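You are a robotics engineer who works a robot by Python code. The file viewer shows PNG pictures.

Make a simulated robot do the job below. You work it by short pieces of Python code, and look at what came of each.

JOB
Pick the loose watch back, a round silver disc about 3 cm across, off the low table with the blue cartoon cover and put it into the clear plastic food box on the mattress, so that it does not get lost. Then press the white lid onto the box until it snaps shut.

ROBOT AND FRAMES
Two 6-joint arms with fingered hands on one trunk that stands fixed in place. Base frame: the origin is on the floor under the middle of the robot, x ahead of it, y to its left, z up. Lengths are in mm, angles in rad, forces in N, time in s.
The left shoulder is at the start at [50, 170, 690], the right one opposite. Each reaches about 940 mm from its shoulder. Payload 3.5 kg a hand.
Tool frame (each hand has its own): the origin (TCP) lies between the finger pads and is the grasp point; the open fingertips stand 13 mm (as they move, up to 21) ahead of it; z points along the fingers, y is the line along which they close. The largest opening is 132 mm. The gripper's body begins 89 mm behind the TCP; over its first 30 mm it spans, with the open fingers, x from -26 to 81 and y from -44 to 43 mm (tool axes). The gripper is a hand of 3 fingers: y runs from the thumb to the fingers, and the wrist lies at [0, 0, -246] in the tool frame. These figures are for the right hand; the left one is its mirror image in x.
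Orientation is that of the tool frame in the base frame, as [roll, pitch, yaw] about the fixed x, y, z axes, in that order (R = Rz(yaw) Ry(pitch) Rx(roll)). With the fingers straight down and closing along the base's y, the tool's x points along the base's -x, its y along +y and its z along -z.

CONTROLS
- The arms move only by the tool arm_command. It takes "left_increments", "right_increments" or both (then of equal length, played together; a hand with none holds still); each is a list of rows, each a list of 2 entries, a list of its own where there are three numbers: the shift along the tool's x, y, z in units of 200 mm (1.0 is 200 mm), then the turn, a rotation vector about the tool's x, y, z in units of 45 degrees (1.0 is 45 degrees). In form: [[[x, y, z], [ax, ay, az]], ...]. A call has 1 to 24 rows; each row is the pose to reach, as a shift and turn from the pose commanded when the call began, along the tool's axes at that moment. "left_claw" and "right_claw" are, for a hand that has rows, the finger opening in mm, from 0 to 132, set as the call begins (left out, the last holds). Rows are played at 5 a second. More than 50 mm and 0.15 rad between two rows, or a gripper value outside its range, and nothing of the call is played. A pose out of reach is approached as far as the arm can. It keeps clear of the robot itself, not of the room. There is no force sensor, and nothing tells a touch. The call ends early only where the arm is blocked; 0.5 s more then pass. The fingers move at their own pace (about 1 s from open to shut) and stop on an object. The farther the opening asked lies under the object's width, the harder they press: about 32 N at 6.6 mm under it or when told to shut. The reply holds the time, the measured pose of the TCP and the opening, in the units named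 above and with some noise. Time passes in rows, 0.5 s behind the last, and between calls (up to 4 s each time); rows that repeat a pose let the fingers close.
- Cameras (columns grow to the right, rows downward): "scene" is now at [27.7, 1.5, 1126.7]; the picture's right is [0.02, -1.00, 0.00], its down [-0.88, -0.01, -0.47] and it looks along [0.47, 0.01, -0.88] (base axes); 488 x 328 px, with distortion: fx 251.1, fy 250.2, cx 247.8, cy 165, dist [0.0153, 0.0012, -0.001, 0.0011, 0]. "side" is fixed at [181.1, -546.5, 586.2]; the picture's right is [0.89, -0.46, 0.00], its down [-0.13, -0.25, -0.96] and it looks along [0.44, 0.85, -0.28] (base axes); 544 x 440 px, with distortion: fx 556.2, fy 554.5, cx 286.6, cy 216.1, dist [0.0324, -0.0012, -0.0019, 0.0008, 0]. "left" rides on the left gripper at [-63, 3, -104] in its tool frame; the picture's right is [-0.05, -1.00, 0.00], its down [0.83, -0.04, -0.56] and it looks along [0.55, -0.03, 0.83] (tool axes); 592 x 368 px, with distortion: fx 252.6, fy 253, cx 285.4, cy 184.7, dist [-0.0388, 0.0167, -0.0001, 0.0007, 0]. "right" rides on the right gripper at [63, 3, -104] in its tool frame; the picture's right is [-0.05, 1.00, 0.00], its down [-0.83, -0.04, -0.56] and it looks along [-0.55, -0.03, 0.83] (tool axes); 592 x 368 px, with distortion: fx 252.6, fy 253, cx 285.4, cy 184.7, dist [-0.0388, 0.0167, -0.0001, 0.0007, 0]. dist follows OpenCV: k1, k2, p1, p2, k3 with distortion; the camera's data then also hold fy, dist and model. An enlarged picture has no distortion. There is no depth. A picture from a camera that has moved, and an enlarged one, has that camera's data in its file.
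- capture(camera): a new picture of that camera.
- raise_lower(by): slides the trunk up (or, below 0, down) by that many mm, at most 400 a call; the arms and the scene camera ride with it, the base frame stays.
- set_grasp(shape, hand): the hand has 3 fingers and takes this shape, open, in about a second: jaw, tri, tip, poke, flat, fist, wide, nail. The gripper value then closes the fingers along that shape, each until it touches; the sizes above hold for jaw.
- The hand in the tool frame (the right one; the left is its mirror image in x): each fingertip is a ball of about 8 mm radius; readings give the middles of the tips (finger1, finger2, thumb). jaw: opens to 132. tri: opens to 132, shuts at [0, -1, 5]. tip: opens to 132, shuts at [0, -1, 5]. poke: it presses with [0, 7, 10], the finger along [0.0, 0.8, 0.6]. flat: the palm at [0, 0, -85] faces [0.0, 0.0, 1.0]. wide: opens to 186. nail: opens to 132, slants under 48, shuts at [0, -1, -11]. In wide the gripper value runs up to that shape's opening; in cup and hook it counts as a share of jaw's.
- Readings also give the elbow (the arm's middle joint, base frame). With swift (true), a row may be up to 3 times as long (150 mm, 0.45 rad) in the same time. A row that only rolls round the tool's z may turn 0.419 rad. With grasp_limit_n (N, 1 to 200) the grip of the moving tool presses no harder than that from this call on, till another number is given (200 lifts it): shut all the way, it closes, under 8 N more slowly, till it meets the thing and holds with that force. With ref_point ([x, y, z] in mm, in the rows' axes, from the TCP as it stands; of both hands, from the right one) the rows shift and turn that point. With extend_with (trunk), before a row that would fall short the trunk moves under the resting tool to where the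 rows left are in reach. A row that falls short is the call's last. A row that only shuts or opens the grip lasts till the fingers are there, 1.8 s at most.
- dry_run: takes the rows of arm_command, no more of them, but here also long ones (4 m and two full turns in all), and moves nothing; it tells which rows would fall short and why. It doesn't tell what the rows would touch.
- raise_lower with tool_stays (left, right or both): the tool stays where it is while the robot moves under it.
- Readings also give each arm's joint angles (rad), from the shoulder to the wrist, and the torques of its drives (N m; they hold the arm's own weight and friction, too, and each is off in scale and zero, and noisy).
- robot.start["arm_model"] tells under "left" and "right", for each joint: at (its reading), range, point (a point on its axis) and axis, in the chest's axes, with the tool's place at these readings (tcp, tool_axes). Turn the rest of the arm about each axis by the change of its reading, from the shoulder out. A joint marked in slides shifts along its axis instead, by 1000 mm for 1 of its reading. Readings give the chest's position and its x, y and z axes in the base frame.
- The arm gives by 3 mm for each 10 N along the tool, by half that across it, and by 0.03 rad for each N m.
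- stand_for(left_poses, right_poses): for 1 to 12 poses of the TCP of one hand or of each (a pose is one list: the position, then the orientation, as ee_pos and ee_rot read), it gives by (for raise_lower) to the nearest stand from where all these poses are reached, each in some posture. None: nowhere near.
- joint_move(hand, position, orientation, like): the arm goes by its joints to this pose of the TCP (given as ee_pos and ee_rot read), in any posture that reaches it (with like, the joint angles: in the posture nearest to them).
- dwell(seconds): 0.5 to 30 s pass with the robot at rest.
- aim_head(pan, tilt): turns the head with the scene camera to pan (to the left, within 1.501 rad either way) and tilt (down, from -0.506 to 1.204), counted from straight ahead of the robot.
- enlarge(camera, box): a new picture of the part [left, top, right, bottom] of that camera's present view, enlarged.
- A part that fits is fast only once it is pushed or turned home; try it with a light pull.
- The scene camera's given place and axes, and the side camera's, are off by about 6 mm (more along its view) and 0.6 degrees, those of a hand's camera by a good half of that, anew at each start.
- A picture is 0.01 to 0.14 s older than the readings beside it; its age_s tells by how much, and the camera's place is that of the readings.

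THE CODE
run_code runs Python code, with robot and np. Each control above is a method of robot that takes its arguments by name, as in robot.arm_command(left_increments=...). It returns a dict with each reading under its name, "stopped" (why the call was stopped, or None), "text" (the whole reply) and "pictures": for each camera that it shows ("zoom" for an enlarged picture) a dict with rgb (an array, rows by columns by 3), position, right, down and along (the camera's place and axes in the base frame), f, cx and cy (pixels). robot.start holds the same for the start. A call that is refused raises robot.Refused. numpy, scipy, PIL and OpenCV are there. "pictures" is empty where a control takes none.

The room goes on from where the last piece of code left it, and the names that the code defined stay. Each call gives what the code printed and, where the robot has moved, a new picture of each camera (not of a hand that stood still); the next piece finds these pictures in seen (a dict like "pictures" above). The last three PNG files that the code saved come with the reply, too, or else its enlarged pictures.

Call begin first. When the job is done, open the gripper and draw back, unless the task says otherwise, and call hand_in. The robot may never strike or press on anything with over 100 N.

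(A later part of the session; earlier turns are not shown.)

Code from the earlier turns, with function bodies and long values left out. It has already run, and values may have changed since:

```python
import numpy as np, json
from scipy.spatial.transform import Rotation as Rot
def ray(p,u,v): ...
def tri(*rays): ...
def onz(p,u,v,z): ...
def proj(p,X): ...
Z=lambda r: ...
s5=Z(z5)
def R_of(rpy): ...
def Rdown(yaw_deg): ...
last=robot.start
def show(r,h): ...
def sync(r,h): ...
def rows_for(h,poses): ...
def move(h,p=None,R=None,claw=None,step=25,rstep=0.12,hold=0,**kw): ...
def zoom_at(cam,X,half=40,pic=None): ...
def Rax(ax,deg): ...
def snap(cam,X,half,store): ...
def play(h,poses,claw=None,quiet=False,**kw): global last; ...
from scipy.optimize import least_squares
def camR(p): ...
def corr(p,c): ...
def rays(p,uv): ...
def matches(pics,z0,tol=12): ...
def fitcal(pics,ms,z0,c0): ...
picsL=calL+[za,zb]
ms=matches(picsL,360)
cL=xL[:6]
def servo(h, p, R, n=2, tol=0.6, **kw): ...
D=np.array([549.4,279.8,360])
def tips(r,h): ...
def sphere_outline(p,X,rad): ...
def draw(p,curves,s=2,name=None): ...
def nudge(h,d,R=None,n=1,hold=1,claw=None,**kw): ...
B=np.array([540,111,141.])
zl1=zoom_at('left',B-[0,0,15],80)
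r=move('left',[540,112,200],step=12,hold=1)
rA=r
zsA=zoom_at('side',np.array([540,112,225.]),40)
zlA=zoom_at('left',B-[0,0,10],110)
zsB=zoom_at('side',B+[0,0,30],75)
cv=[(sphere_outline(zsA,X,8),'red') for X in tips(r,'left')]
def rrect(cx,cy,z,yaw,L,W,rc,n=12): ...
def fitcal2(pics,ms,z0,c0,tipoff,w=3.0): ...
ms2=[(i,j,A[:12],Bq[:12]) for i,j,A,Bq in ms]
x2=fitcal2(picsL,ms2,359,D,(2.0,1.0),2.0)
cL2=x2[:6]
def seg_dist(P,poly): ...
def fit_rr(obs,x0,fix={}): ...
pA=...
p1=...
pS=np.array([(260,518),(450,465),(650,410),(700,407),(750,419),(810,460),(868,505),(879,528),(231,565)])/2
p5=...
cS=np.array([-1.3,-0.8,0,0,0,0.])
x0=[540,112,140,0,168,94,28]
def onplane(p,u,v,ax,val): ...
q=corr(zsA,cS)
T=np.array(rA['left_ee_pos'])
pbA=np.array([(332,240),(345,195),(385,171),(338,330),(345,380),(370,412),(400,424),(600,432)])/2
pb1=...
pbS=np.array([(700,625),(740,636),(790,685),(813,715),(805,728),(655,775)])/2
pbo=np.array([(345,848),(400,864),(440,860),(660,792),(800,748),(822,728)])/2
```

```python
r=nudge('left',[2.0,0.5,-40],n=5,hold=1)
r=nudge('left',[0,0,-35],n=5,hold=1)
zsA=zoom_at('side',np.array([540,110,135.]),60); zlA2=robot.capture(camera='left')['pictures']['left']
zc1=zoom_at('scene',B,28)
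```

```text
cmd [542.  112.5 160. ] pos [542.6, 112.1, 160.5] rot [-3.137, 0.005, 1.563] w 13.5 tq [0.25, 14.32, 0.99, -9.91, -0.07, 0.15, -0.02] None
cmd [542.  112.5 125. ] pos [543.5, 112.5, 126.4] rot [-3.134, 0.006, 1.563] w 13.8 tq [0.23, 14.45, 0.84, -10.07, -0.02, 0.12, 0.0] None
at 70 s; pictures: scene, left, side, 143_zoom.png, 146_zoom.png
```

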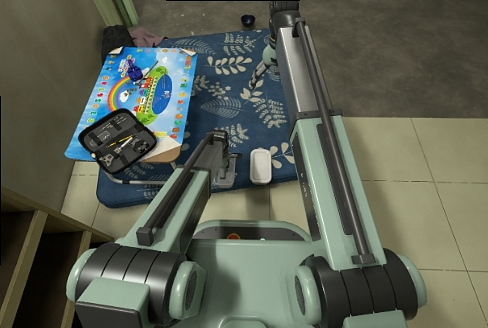

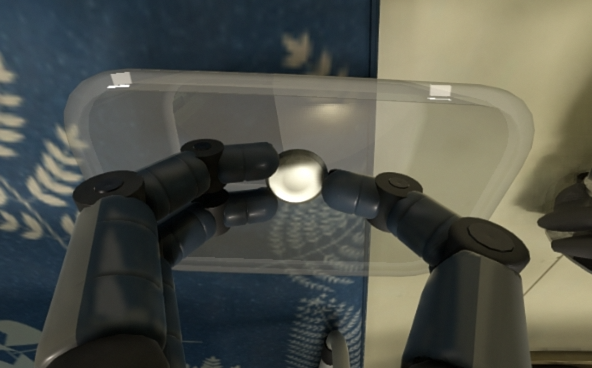

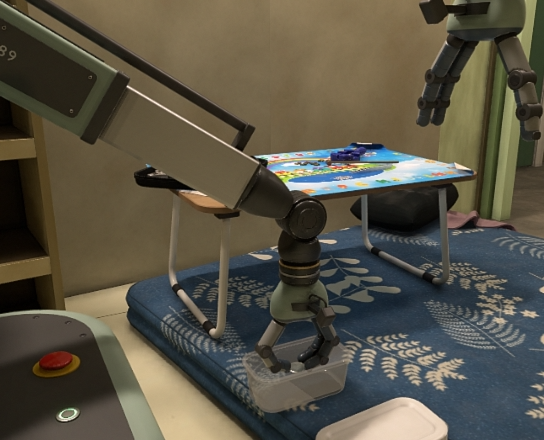

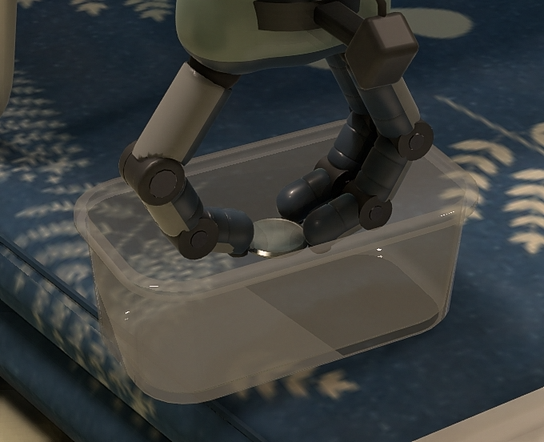

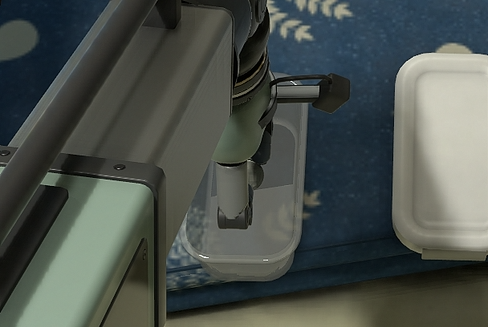

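```python
r=nudge('left',[-0.5,-1.5,-22],n=4,hold=1)
for i in range(4):
    r=nudge('left',[0,0,-3 if i<2 else -2])
    if r['left_joint torques'][1]<13.0: break
print(r['left_fingertips'])
zsA=zoom_at('side',np.array([540,110,125.]),60)
```

```text
cmd [541.5 111.  103. ] pos [540.3, 109.4, 104.4] rot [-3.134, 0.006, 1.563] w 13.8 tq [0.49, 14.88, 0.68, -10.46, -0.07, 0.11, -0.03] None
cmd [541.5 111.  100. ] pos [541.0, 108.9, 99.8] rot [-3.136, 0.005, 1.564] w 13.8 tq [0.32, 14.59, 0.68, -10.82, -0.04, 0.11, 0.01] None
cmd [541.5 111.   97. ] pos [542.0, 109.9, 96.7] rot [-3.136, 0.005, 1.564] w 13.8 tq [0.31, 14.22, 0.87, -11.02, -0.05, 0.11, 0.02] None
cmd [541.5 111.   95. ] pos [541.3, 109.4, 96.1] rot [-3.136, 0.005, 1.564] w 13.8 tq [0.35, 14.44, 0.68, -10.76, -0.07, 0.1, 0.03] None
cmd [541.5 111.   93. ] pos [542.0, 108.6, 92.4] rot [-3.136, 0.005, 1.564] w 13.8 tq [0.24, 14.14, 0.64, -10.9, -0.04, 0.11, 0.04] None
[[-12.3, 12.4, -8.7], [12.2, 12.8, -9.3], [-0.7, -22.6, -12.4]]
at 73 s; pictures: scene, left, side, 154_zoom.png
```

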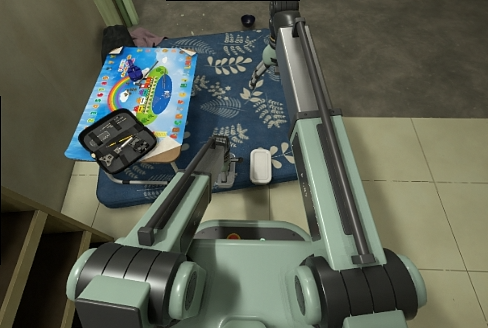

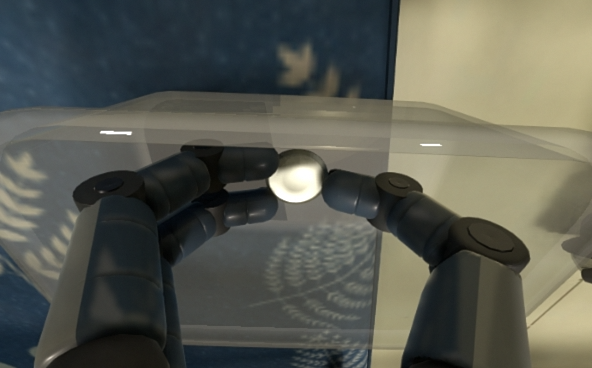

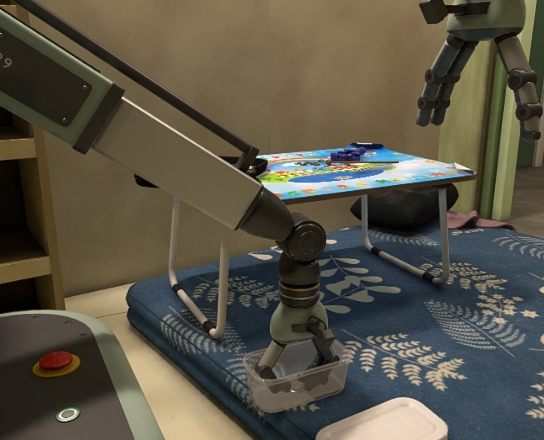

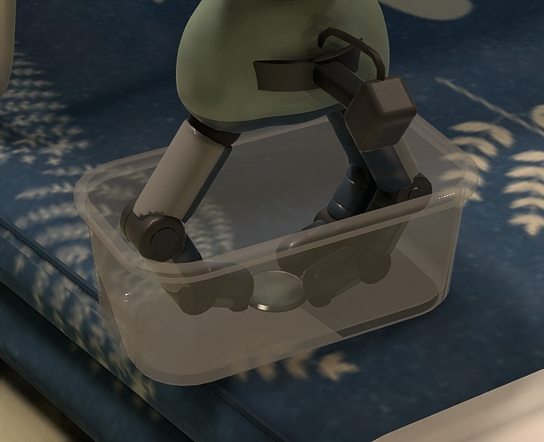

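```python
r=nudge('left',[0,0,-2])
r=nudge('left',[0,0,0],hold=5,claw=33)
print(r['left_fingertips'])
r=nudge('left',[0,0,12],n=3,hold=1)
print(r['left_fingertips'])
zsA=zoom_at('side',np.array([540,110,125.]),60)
```

```text
cmd [541.5 111.   91. ] pos [541.2, 109.9, 91.4] rot [-3.136, 0.005, 1.564] w 13.8 tq [0.14, 13.81, 0.69, -10.47, -0.06, 0.12, -0.01] None
cmd [541.5 111.   91. ] pos [541.3, 109.9, 91.1] rot [-3.136, 0.005, 1.564] w 33.2 tq [0.26, 13.78, 0.86, -10.85, -0.03, -0.12, 0.02] None
[[-12.4, 23.9, -11.5], [12.7, 23.4, -11.0], [0.1, -26.5, -12.4]]
cmd [541.5 111.  103. ] pos [543.1, 109.5, 103.0] rot [-3.136, 0.005, 1.564] w 32.9 tq [0.17, 15.44, 0.64, -10.94, -0.04, -0.02, 0.02] None
[[-11.4, 24.1, -10.2], [11.4, 24.9, -9.9], [0.1, -26.5, -12.4]]
at 77 s; pictures: scene, left, side, 160_zoom.png
```

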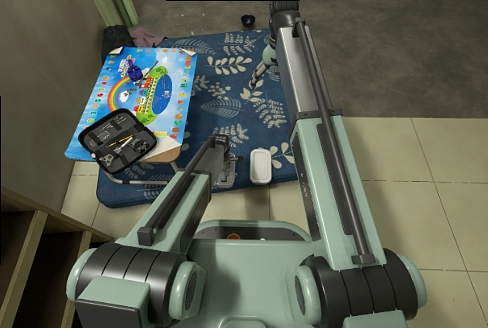

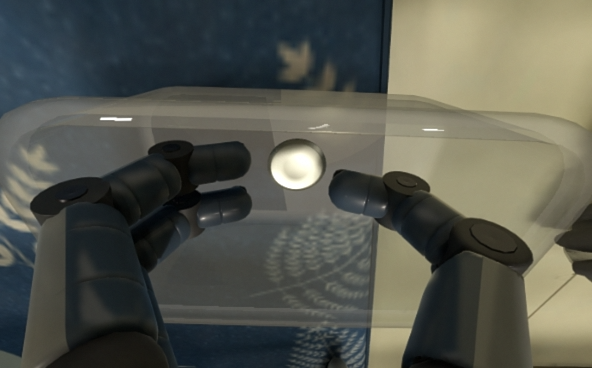

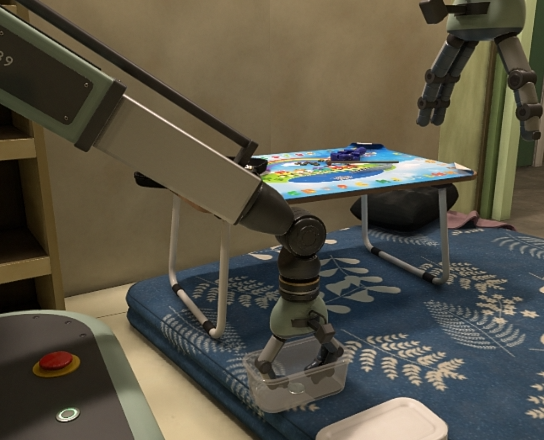

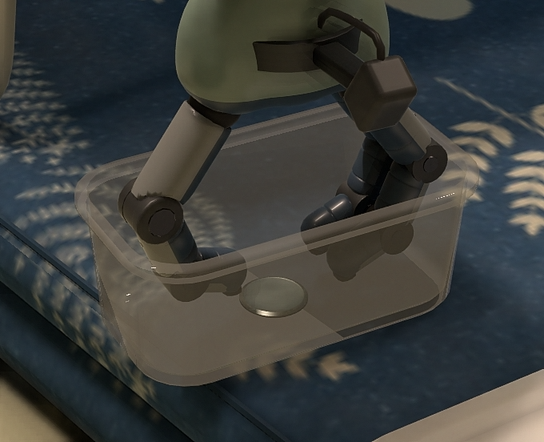

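```python
r=nudge('left',[-0.5,0,70],n=8,hold=0)
r=move('left',[541,111,260],step=25)
r=move('right',[600,-340,516],step=30)
r=robot.set_grasp(shape='jaw',hand='left')
r=move('left',[565,-48,250],Rdown(-90),step=25,hold=2)
Ld=np.array([570,-48,108.])
zl_a=zoom_at('left',Ld,100); zs_a=robot.enlarge(camera='side',box=[300,340,470,440])['pictures']['zoom']
```

```text
cmd [541. 111. 173.] pos [541.0, 110.6, 172.0] rot [-3.136, 0.005, 1.564] w 32.9 tq [0.17, 15.32, 0.65, -9.06, -0.05, -0.08, -0.02] None
left t 80.0 pos [540.6, 109.3, 260.0] rot [-3.136, 0.005, 1.564] w 32.9 stopped None
right t 82.8 pos [599.5, -339.3, 515.9] rot [-3.141, 0.001, 3.142] w 131.9 stopped None
left t 85.9 pos [565.3, -48.5, 251.9] rot [-3.136, 0.003, 1.564] w 131.0 stopped None
at 86 s; pictures: scene, right, left, side, 168_zoom.png, 169_zoom.png
```

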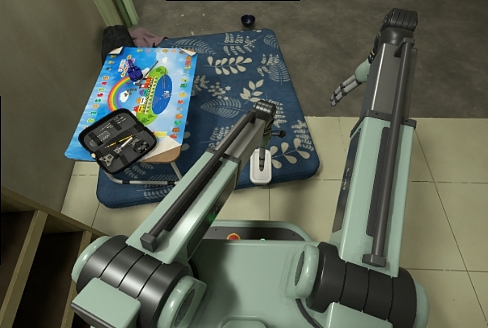

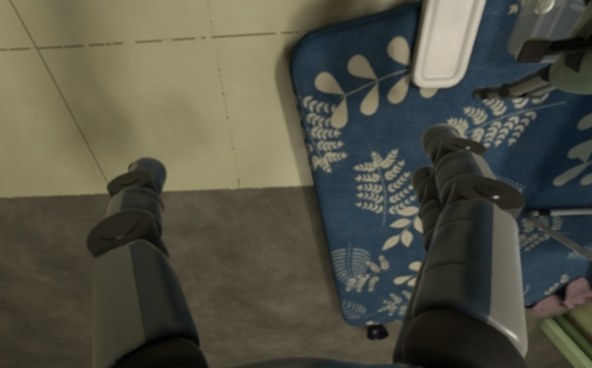

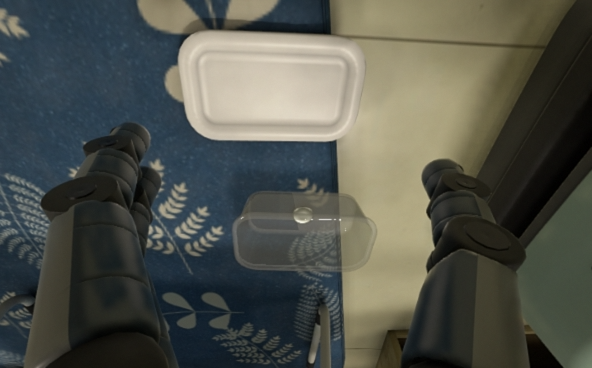

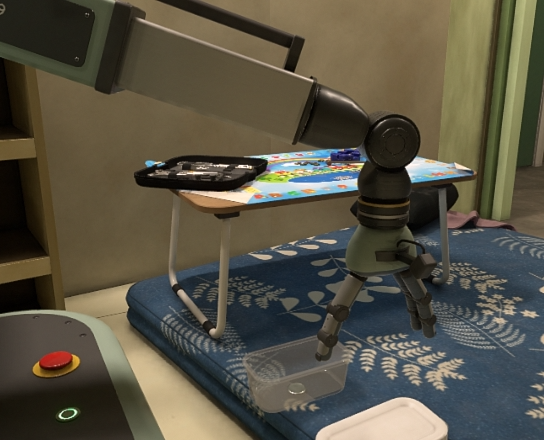

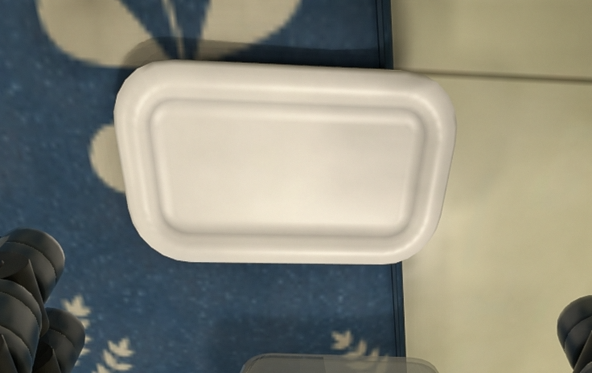

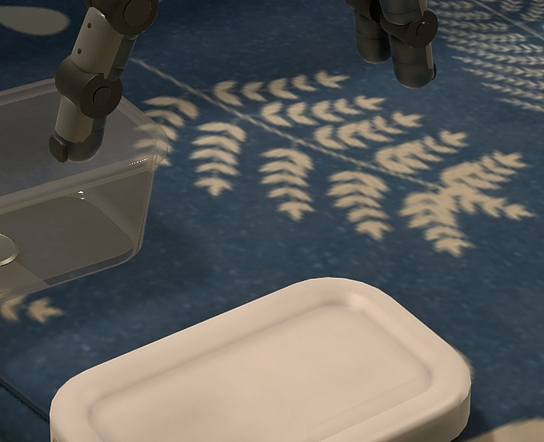

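```python
r=move('left',[565,60,270],Rdown(-90),step=25,hold=2)
zl_b=zoom_at('left',B,90)
r=move('right',[565,-260,400],Rdown(90),step=30)
print(r['right_joint angles'])
r=move('right',[565,-230,170],Rax('x',25)@Rdown(90),step=25,hold=2)
zr_a=zoom_at('right',Ld,70); zr_b=zoom_at('right',Ld+[-70,0,-8],35); zr_c=zoom_at('right',Ld+[70,0,-8],35)
```

```text
left t 87.4 pos [564.8, 58.5, 270.0] rot [-3.136, 0.008, 1.564] w 131.0 stopped None
STOP time_s: 90.1
left_ee_pos: [564.9, 58.6, 270.2]
left_ee_rot: [-3.137, 0.004, 1.564]
left_grip_width: 131.0
left_shape: jaw
left_fingertips: [[-11.6, 73.3, 5.7], [11.9, 74.3, 5.2], [-0.1, -74.2, 4.8]]
left_joint angles: [-0.208, 1.255, 0.0, 0.136, 0.007, -1.258, 0.199]
left_joint torques: [0.3, 15.8, 0.76, -6.02, -0.01, 0.02, 0.06]
left_elbow: [474.4, 80.3, 546.9]
right_ee_pos: [573.0, -274.5, 425.0]
right_ee_rot: [3.14, -0.003, -1.896]
right_grip_width: 131.9
right_shape: jaw
right_fingertips: [[12.5, 73.9, 5.8], [-12.3, 73.8, 5.5], [0.1, -75.1, 4.3]]
right_joint angles: [0.197, 1.538, 0.0, 0.113, -0.003, -1.539, -3.012]
right_joint torques: [-0.27, 10.51, 0.28, -0.58, -0.14, 0.39, -0.15]
right_elbow: [472.6, -257.1, 673.6]
right hand out of reach, approached as far as the arm can: row 12 (row 12: joint 6 at its end (1 is at the shoulder); short by 8.0 mm and 0.105 rad)
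right joints allow a turn about the tool's z of: [5.934, 0.0]
trunk travel left (down, up): [-175.0, 535.0]
chest position: [-0.5, -0.1, 689.7]
chest axes: [[1.0, 0.0, -0.0002], [0.0, 1.0, 0.0002], [0.0002, -0.0002, 1.0]]
head pan, tilt: [0.016, 1.077]
right t 90.1 pos [573.0, -274.5, 425.0] rot [3.14, -0.003, -1.896] w 131.9 stopped [('right hand out of reach, approached as far as the arm can', 'row 12 (row 12: joint 6 at its end (1 is at the shoulder); short by 8.0 mm and 0.105 rad)')]
[0.197, 1.538, 0.0, 0.113, -0.003, -1.539, -3.012]
STOP time_s: 90.7
left_ee_pos: [564.9, 58.6, 270.2]
left_ee_rot: [-3.137, 0.004, 1.564]
left_grip_width: 131.0
left_shape: jaw
left_fingertips: [[-11.6, 73.3, 5.7], [11.9, 74.3, 5.2], [-0.1, -74.2, 4.8]]
left_joint angles: [-0.208, 1.255, 0.0, 0.136, 0.007, -1.258, 0.199]
left_joint torques: [0.24, 15.79, 0.58, -6.07, -0.03, 0.03, 0.0]
left_elbow: [473.2, 79.4, 547.7]
right_ee_pos: [570.5, -269.7, 414.4]
right_ee_rot: [3.138, 0.005, -1.895]
right_grip_width: 131.9
right_shape: jaw
right_fingertips: [[12.5, 73.9, 5.8], [-12.3, 73.8, 5.5], [0.1, -75.1, 4.3]]
right_joint angles: [0.192, 1.517, 0.0, 0.113, 0.005, -1.52, -3.009]
right_joint torques: [0.05, 10.82, 0.01, -0.28, -0.15, 0.34, -0.21]
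right_elbow: [472.7, -252.5, 667.1]
right hand out of reach, approached as far as the arm can: row 1 (row 1: joint 6 at its end (1 is at the shoulder); short by 12.0 mm and 0.035 rad)
right joints allow a turn about the tool's z of: [5.934, 0.0]
trunk travel left (down, up): [-175.0, 535.0]
chest position: [-0.5, -0.1, 689.7]
chest axes: [[1.0, 0.0, -0.0002], [0.0, 1.0, 0.0002], [0.0002, -0.0002, 1.0]]
head pan, tilt: [0.016, 1.077]
right t 90.7 pos [570.5, -269.7, 414.4] rot [3.138, 0.005, -1.895] w 131.9 stopped [('right hand out of reach, approached as far as the arm can', 'row 1 (row 1: joint 6 at its end (1 is at the shoulder); short by 12.0 mm and 0.035 rad)')]
at 91 s; pictures: scene, right, left, side, 177_zoom.png, 179_zoom.png, 181_zoom.png
```

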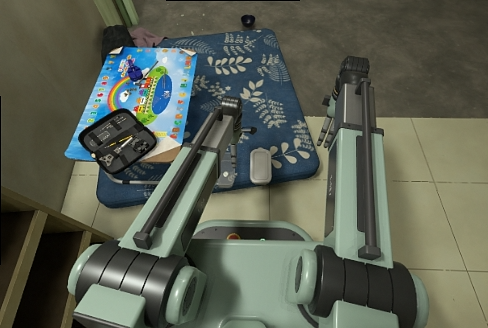

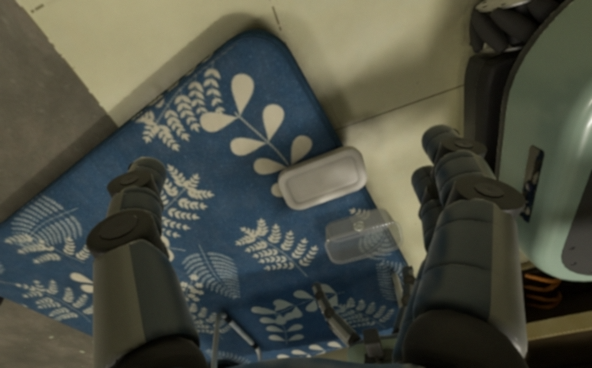

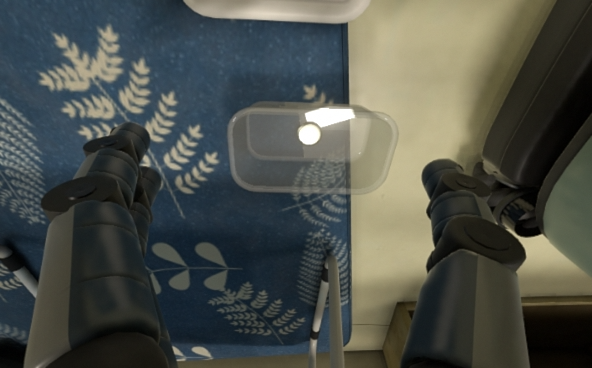

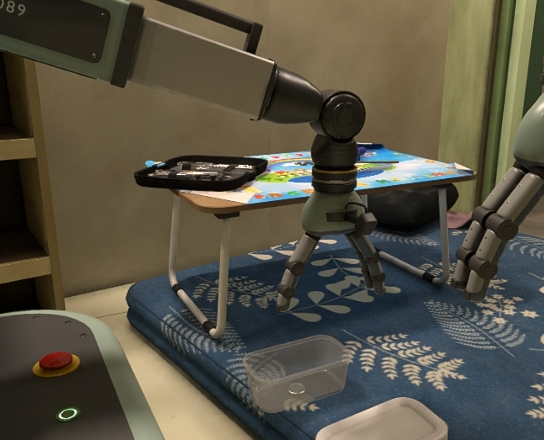

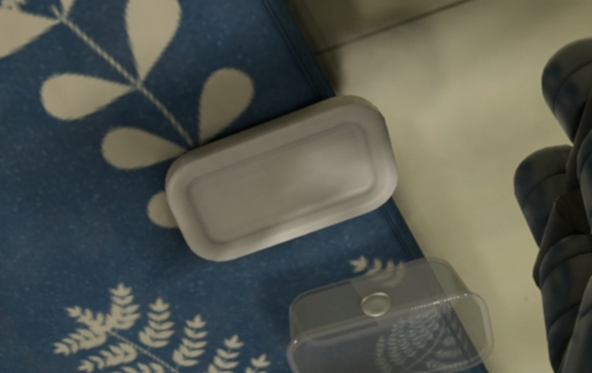

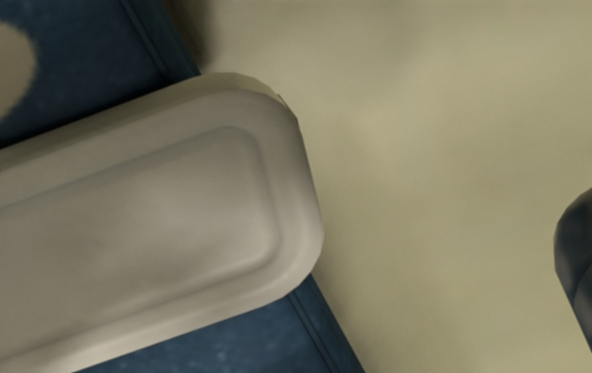

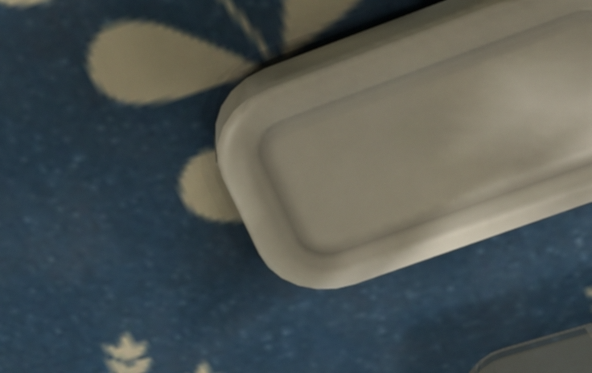

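```python
def dry(h,poses):
    r=robot.dry_run(**{h+'_increments':rows_for(h,poses)}); print(r['text'][:600]); return r
Rv=Rax('x',25)@Rdown(55)
r=dry('right',[(np.array([590,-250,380.]),Rdown(55)),(np.array([600,-220,165.]),Rv)])
```

```text
every row is in reach
right fingertips at the last pose, as now bent (base frame): [[536.0, -188.0, 173.0], [550.0, -170.0, 182.0], [665.0, -257.0, 142.0]]
at 91 s; pictures: scene, side
```

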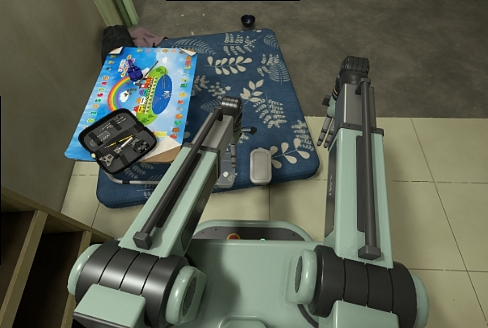

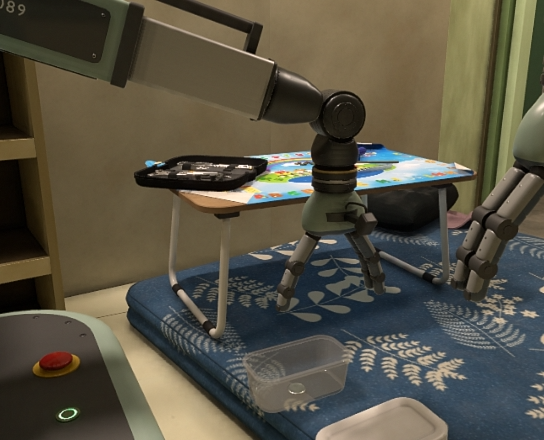

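```python
r=move('right',[570,-250,380.],Rdown(55),step=30)
if not r['stopped']:
    r=move('right',[545,-225,165.],Rv,step=25,hold=2)
zr_a=zoom_at('right',Ld,60); zr_b=zoom_at('right',Ld+[-70,0,-8],32); zr_c=zoom_at('right',Ld+[60,0,-8],32)
```

```text
right t 91.9 pos [572.6, -250.8, 379.9] rot [3.14, 0.004, -2.184] w 131.9 stopped None
right t 94.5 pos [550.9, -222.3, 163.1] rot [2.879, 0.344, -2.24] w 131.9 stopped None
at 95 s; pictures: scene, right, side, 188_zoom.png, 190_zoom.png, 192_zoom.png
```

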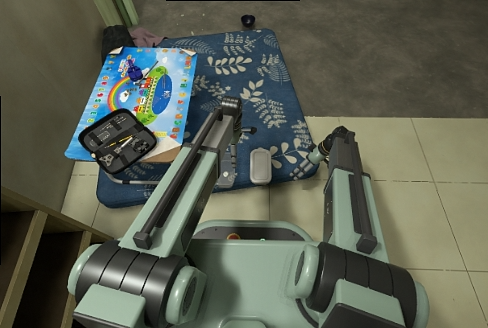

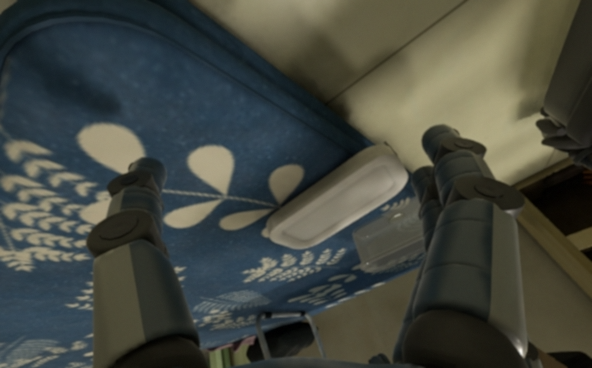

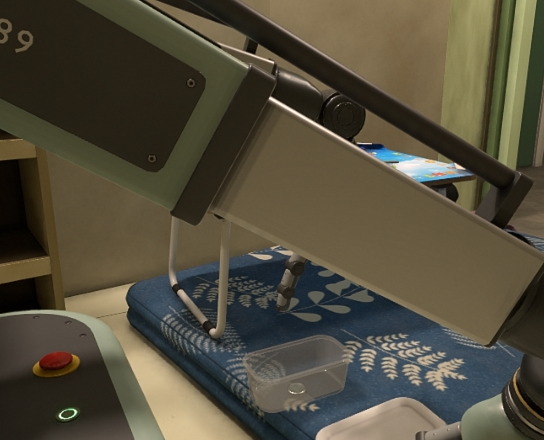

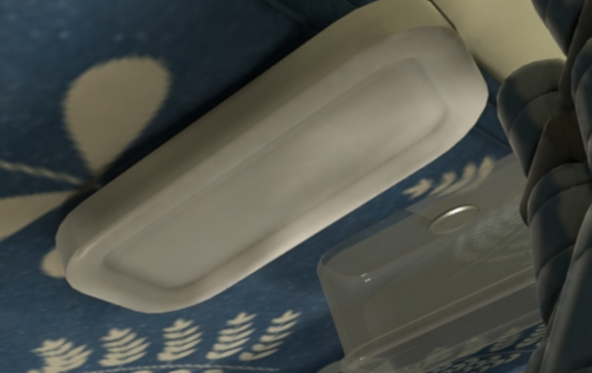

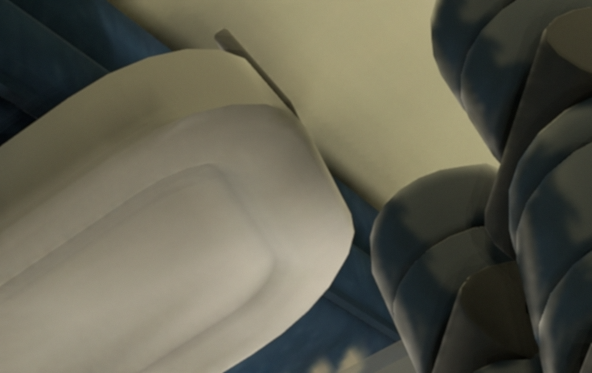

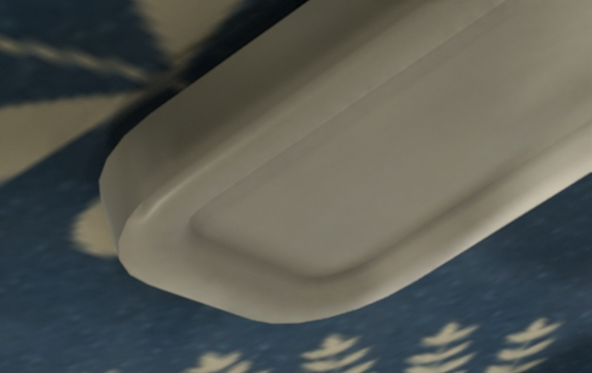

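```python
sync(last,'right')
r=move('right',[570,-260,330.],Rdown(40),step=30)
r=move('right',[620,-380,560.],Rdown(0),step=30)
r=move('left',[700,-48,220],Rdown(0),step=25,hold=2)
robot.dwell(seconds=0.5)
zl_c=zoom_at('left',Ld,75); zl_d=zoom_at('left',B,75)
r=move('left',[560,-48,230],Rdown(0),step=25,hold=2)
robot.dwell(seconds=0.5)
zl_e=zoom_at('left',Ld,125)
draw(zl_c,[],2,'a.png');draw(zl_e,[],2,'b.png');draw(zl_a,[],2,'c.png')
```

```text
right t 96.3 pos [566.9, -263.5, 329.5] rot [3.138, 0.016, -2.435] w 131.9 stopped None
right t 98.6 pos [613.9, -385.4, 561.0] rot [3.128, 0.005, -3.134] w 131.9 stopped None
STOP time_s: 101.5
left_ee_pos: [679.1, -34.4, 227.5]
left_ee_rot: [-3.138, -0.002, 2.916]
left_grip_width: 131.0
left_shape: jaw
left_fingertips: [[-11.6, 73.3, 5.7], [11.9, 74.3, 5.2], [-0.1, -74.2, 4.8]]
left_joint angles: [-0.312, 1.258, 0.0, 0.276, 0.003, -1.258, 1.656]
left_joint torques: [0.33, 20.03, 0.6, -6.31, -0.08, 0.13, 0.04]
left_elbow: [588.2, -4.7, 506.5]
left hand out of reach, approached as far as the arm can: row 13 (row 13: joint 3 at its end (1 is at the shoulder); short by 14.0 mm and 0.105 rad)
right_ee_pos: [614.0, -385.5, 560.7]
right_ee_rot: [3.128, 0.005, -3.134]
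right_grip_width: 131.9
right_shape: jaw
right_fingertips: [[12.5, 73.9, 5.8], [-12.3, 73.8, 5.5], [0.1, -75.1, 4.3]]
right_joint angles: [0.368, 1.763, 0.0, 0.195, 0.014, -1.763, -1.944]
right_joint torques: [-0.53, 12.88, 0.26, 4.79, -0.16, 0.27, -0.1]
right_elbow: [524.0, -354.5, 789.1]
left joints allow a turn about the tool's z of: [4.538, -1.222]
trunk travel left (down, up): [-175.0, 535.0]
chest position: [-0.4, -0.2, 689.7]
chest axes: [[1.0, 0.0, -0.0003], [0.0, 1.0, 0.0005], [0.0003, -0.0005, 1.0]]
head pan, tilt: [0.016, 1.077]
left t 101.5 pos [679.1, -34.4, 227.5] rot [-3.138, -0.002, 2.916] w 131.0 stopped [('left hand out of reach, approached as far as the arm can', 'row 13 (row 13: joint 3 at its end (1 is at the shoulder); short by 14.0 mm and 0.105 rad)')]
left t 103.6 pos [559.3, -48.2, 229.5] rot [3.141, 0.006, 3.134] w 131.0 stopped None
at 104 s; pictures: scene, right, left, side, a.png, b.png, c.png
```

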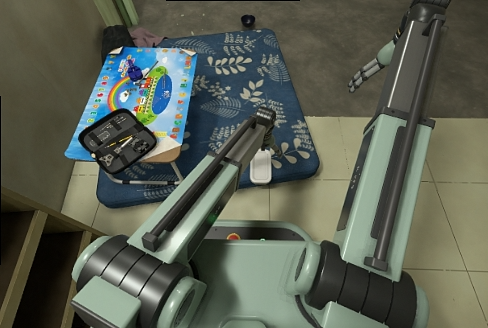

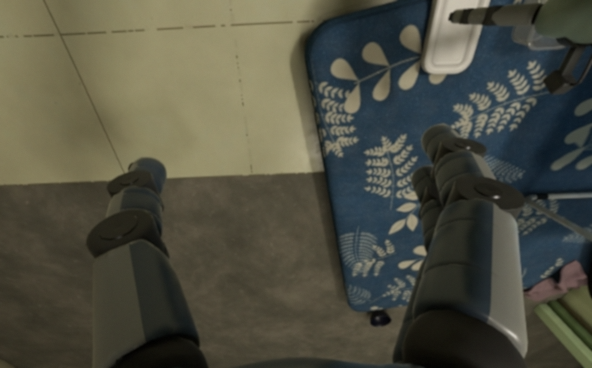

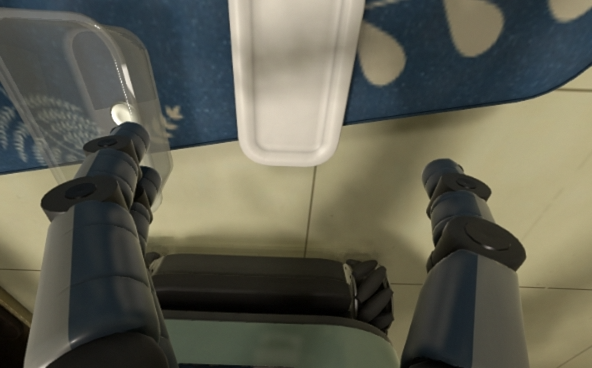

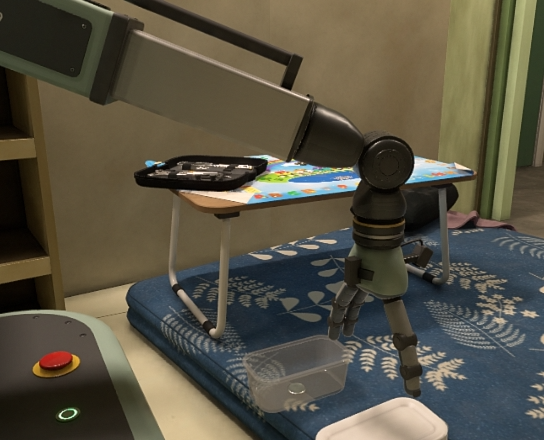

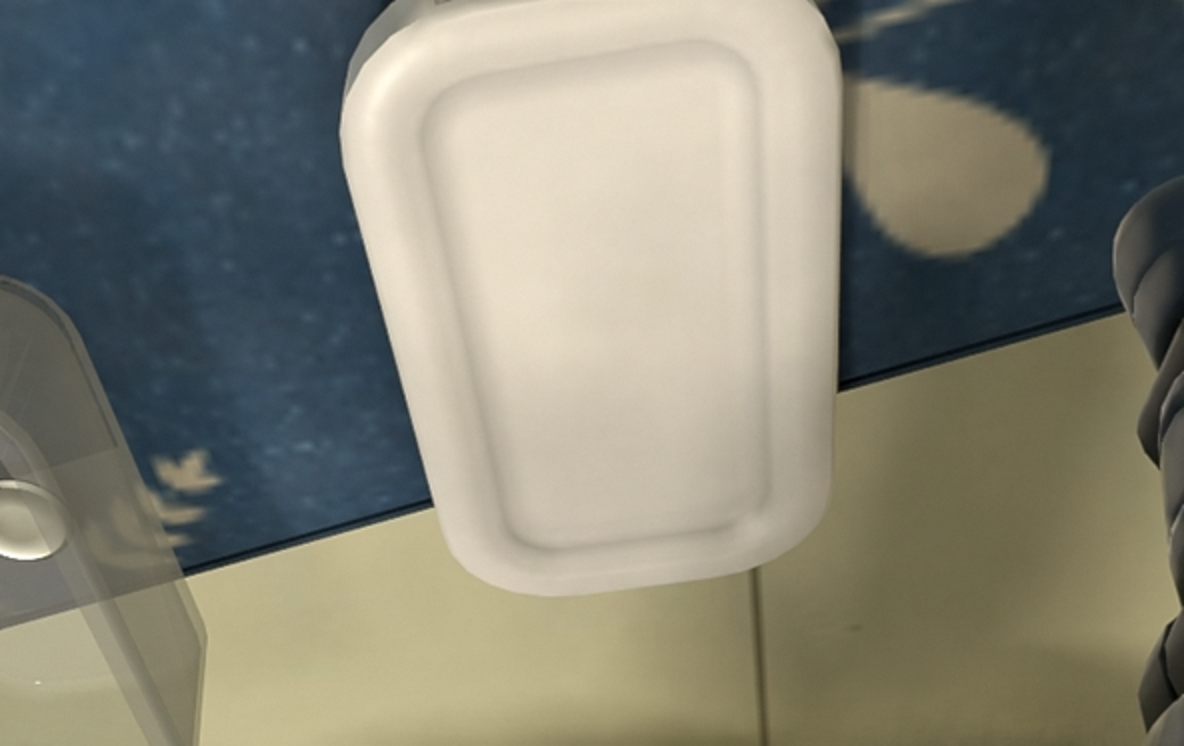

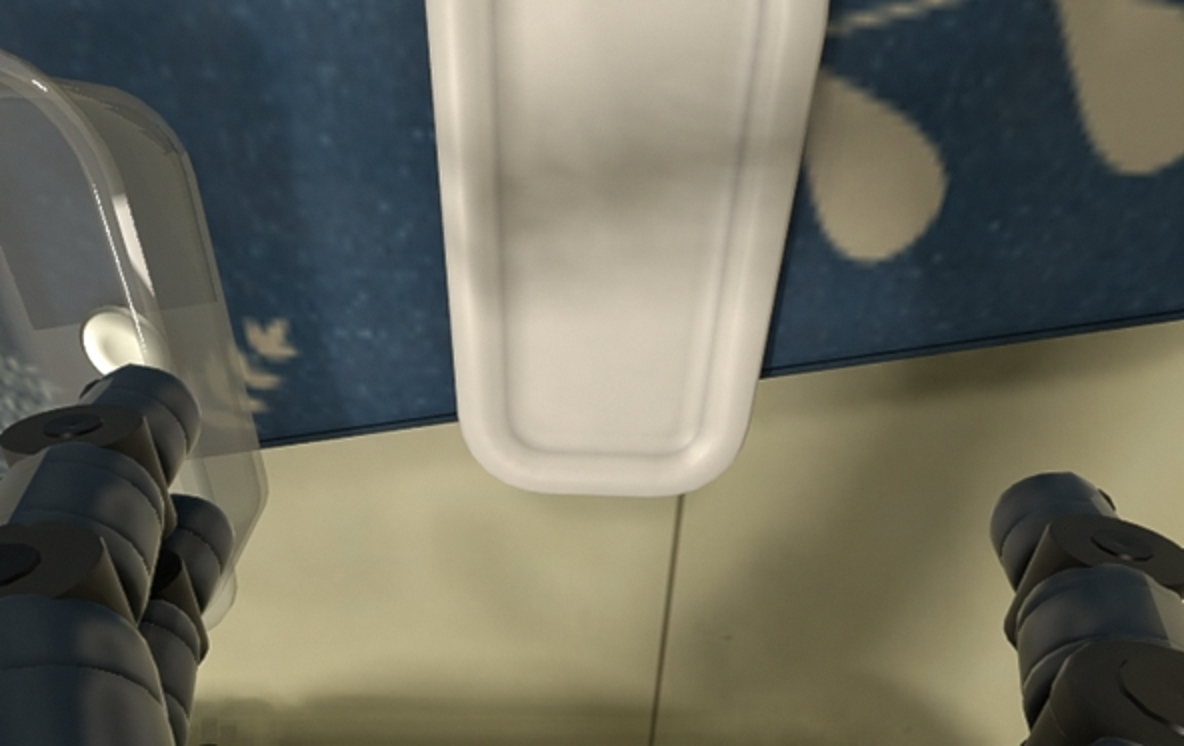

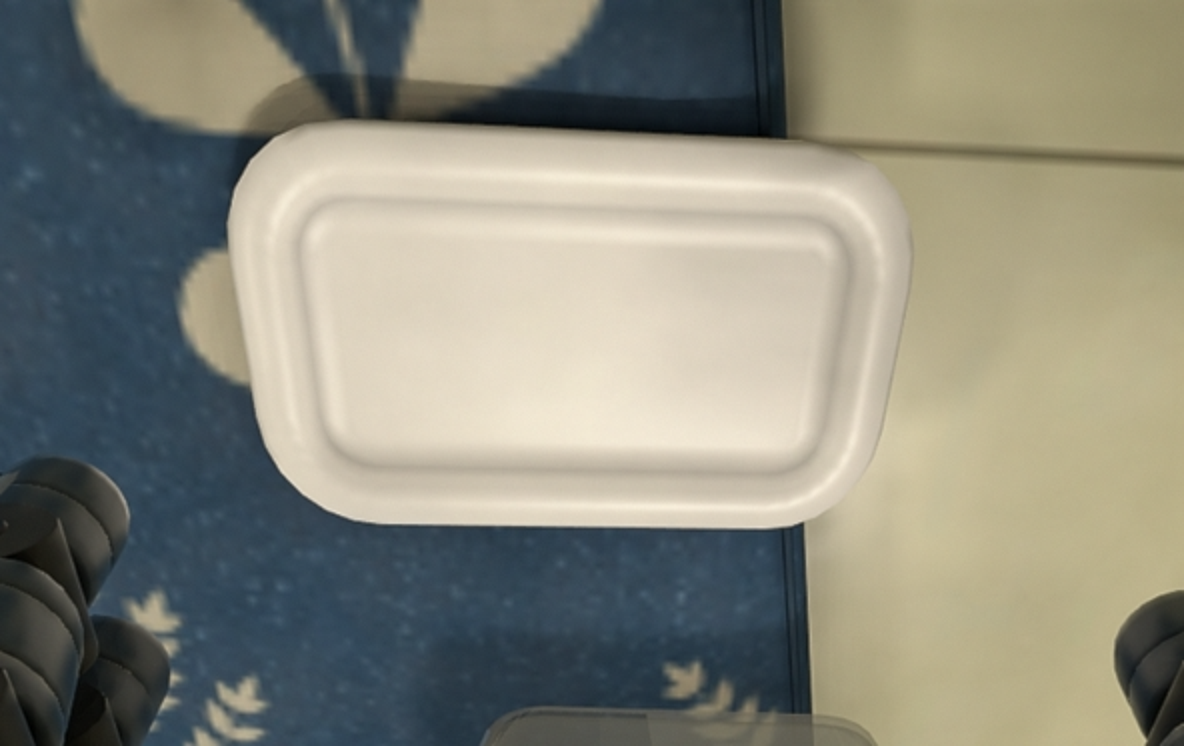

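```python
def rrect3(x):
    cx,cy,z,yaw,L,W,rc,pit,rol=x
    P=rrect(0,0,0,0,L,W,rc)
    return P@Rot.from_euler('xyz',[rol,pit,yaw],degrees=True).as_matrix().T+[cx,cy,z]
def fit3(obs,x0,fix={}):
    free=[i for i in range(9) if i not in fix]
    def full(y):
        x=np.array(x0,float);x[free]=y
        for k,v in fix.items():x[k]=v
        return x
    def res(y):
        x=full(y);poly=rrect3(x);rr=[]
        for p,pts,w in obs:
            sc=np.linalg.norm(np.array(p['position'])-x[:3])/p['f']
            rr.append(seg_dist(np.array(pts,float),proj(p,poly))*sc*w)
        return np.concatenate(rr)
    s=least_squares(res,np.array(x0,float)[free])
    print('fit',full(s.x),'rms',np.sqrt(np.mean(s.fun**2)));return full(s.x)
ga=np.array([(303,245),(312,212),(340,199),(500,204),(650,209),(810,213),(840,226),(848,255),(838,340),(826,420),(812,458),(785,472),(600,470),(380,467),(345,453),(326,425),(314,330)])/2
gc=np.array([(423,135),(435,98),(465,80),(580,59),(700,41),(738,50),(757,85),(763,280),(769,490),(758,517),(735,528),(640,540),(555,550),(522,540),(505,512),(460,310)])/2
ge=np.array([(494,10),(500,220),(508,420),(520,446),(545,454),(610,454),(675,454),(700,442),(710,415),(738,200),(762,10)])/2
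gs=np.array([(90,412),(100,398),(200,352),(320,302),(345,300),(365,308),(400,340),(430,375),(428,392)])
x0=[565,-48,105,0,135,65,10,0,0]
o=[(corr(zl_a,cL2),ga,1),(corr(zl_c,cL2),gc,1),(corr(zl_e,cL2),ge,1)]
xg=fit3(o,x0); xg2=fit3(o+[(corr(zs_a,cS),gs,1)],x0)
oa=np.array([(228,225),(240,178),(275,137),(330,121),(560,130),(790,139),(860,155),(900,195),(913,250),(898,350),(878,440),(850,495),(790,527),(600,527),(380,523),(310,505),(265,450),(245,330)])/2
oc=np.array([(341,135),(385,330),(445,540),(480,580),(545,596),(640,586),(750,570),(810,540),(831,495),(836,280),(840,70)])/2
oe=np.array([(426,10),(443,220),(461,425),(480,468),(530,493),(610,495),(690,494),(730,468),(747,425),(790,220),(829,10)])/2
xo=fit3([(corr(zl_a,cL2),oa,1),(corr(zl_c,cL2),oc,1),(corr(zl_e,cL2),oe,1)],[565,-48,105,0,170,98,28,0,0])
```

```text
fit [577.76 -51.05 103.31   0.69 137.94  66.64  11.83  -3.26   0.51] rms 0.7145511421613273
fit [578.3  -51.28 105.26   0.79 138.53  66.3   13.2   -3.89   2.47] rms 0.9917325509223964
fit [576.87 -50.75 107.88   0.35 169.32  97.44  27.54  -5.58   1.13] rms 0.4982530794016533
at 104 s; pictures: none, as the robot has not moved
```

```python
def lidcurves(p,x,h=17):
    top=rrect3(x);n=Rot.from_euler('xyz',[x[8],x[7],x[3]],degrees=True).as_matrix()[:,2]
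    return [(proj(p,top),'red'),(proj(p,top-h*n),'lime')]
xl=np.array([577,-51,108,0.4,169.3,97.4,27.5,-4.5,0])
draw(zr_a,lidcurves(zr_a,xl),2,'a.png')
q=corr(zs_a,cS);draw(q,lidcurves(q,xl),2,'b.png')
draw(s5,lidcurves(s5,xl),2,'c.png')
```

```text
at 104 s; pictures: a.png, b.png, c.png
```

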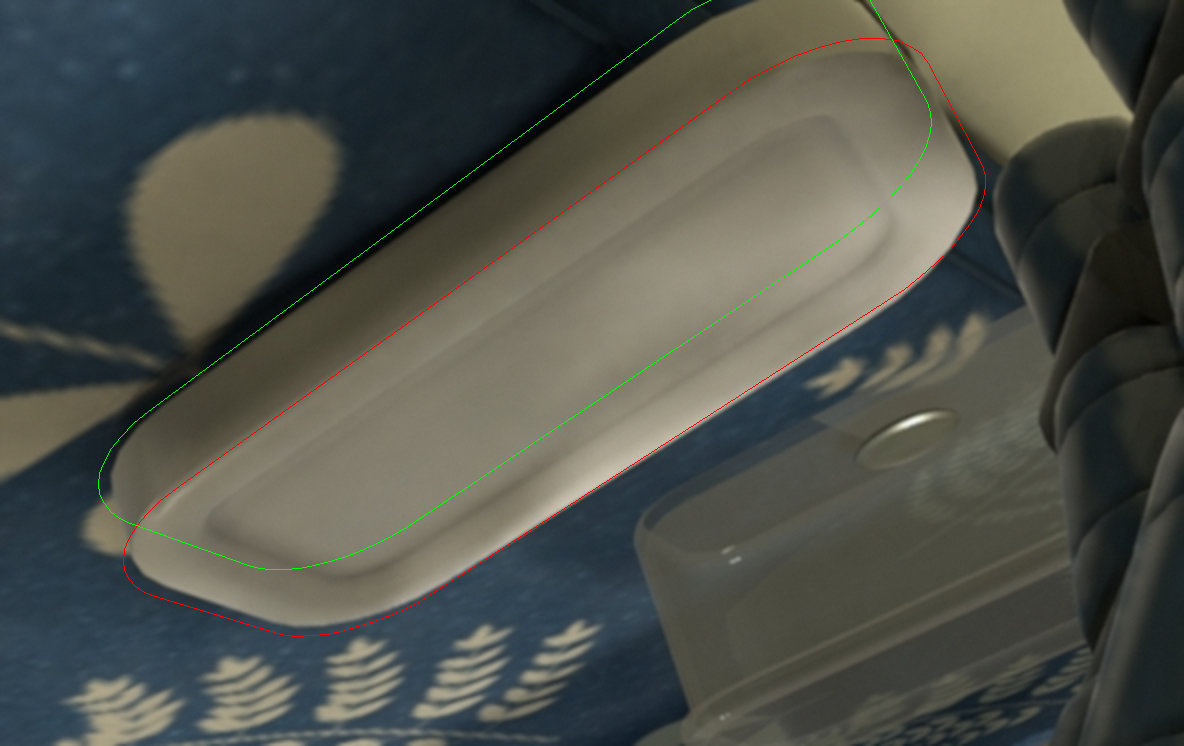

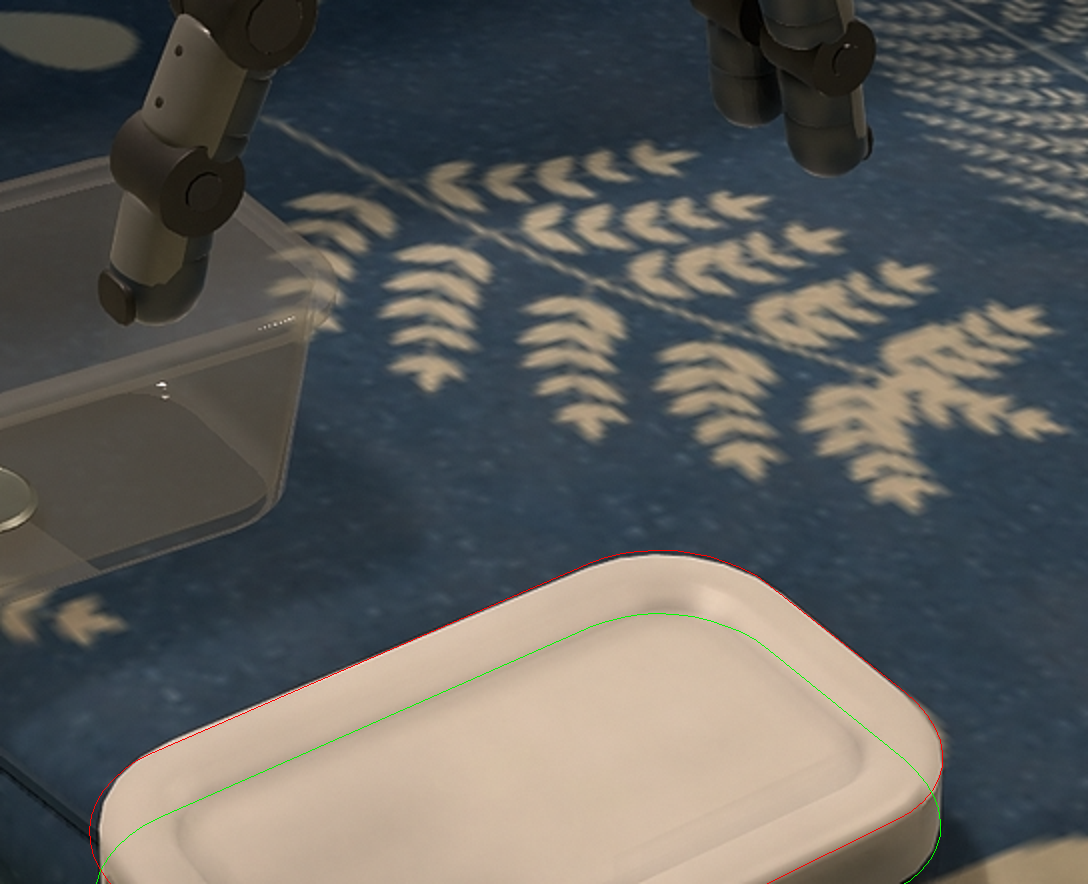

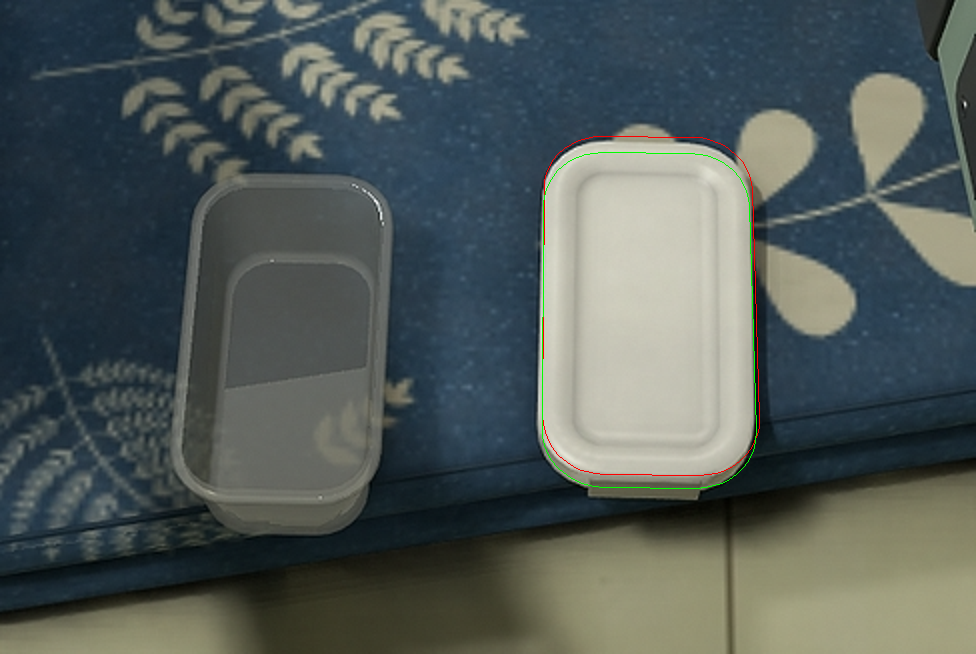

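```python
r=move('left',[539,110,230],Rdown(0),step=25,hold=2)
robot.dwell(seconds=0.5)
zb_hi=robot.enlarge(camera='left',box=[100,0,500,250])['pictures']['zoom']; rb_hi=last
r=move('left',[539,110,150],Rdown(0),step=12,hold=2)
rb_lo=robot.dwell(seconds=0.5); show(rb_lo,'left')
zb_lo=robot.enlarge(camera='left',box=[40,0,552,320])['pictures']['zoom']
zs_box=zoom_at('side',np.array([540,110,135.]),60)
xb=np.array([539,109.7,147,0.24,162.5,90.5,25.3,0,0])
q=corr(zb_hi,cL2);draw(q,[(proj(q,rrect3(xb)),'red')],2,'a.png')
q=corr(zb_lo,cL2);draw(q,[(proj(q,rrect3(xb)),'red')],2,'b.png')
q=corr(zs_box,cS);draw(q,[(proj(q,rrect3(xb)),'red')]+[(sphere_outline(q,X,8),'lime') for X in tips(rb_lo,'left')],2,'c.png')
```

```text
left t 106.1 pos [539.9, 110.6, 230.3] rot [-3.141, 0.005, 3.135] w 131.0 stopped None
left t 108.6 pos [540.3, 111.8, 149.2] rot [3.141, 0.005, 3.135] w 131.0 stopped None
left t 109.1 pos [540.4, 111.6, 148.7] rot [3.141, 0.005, 3.135] w 131.0 stopped None
at 109 s; pictures: scene, left, side, a.png, b.png, c.png
```

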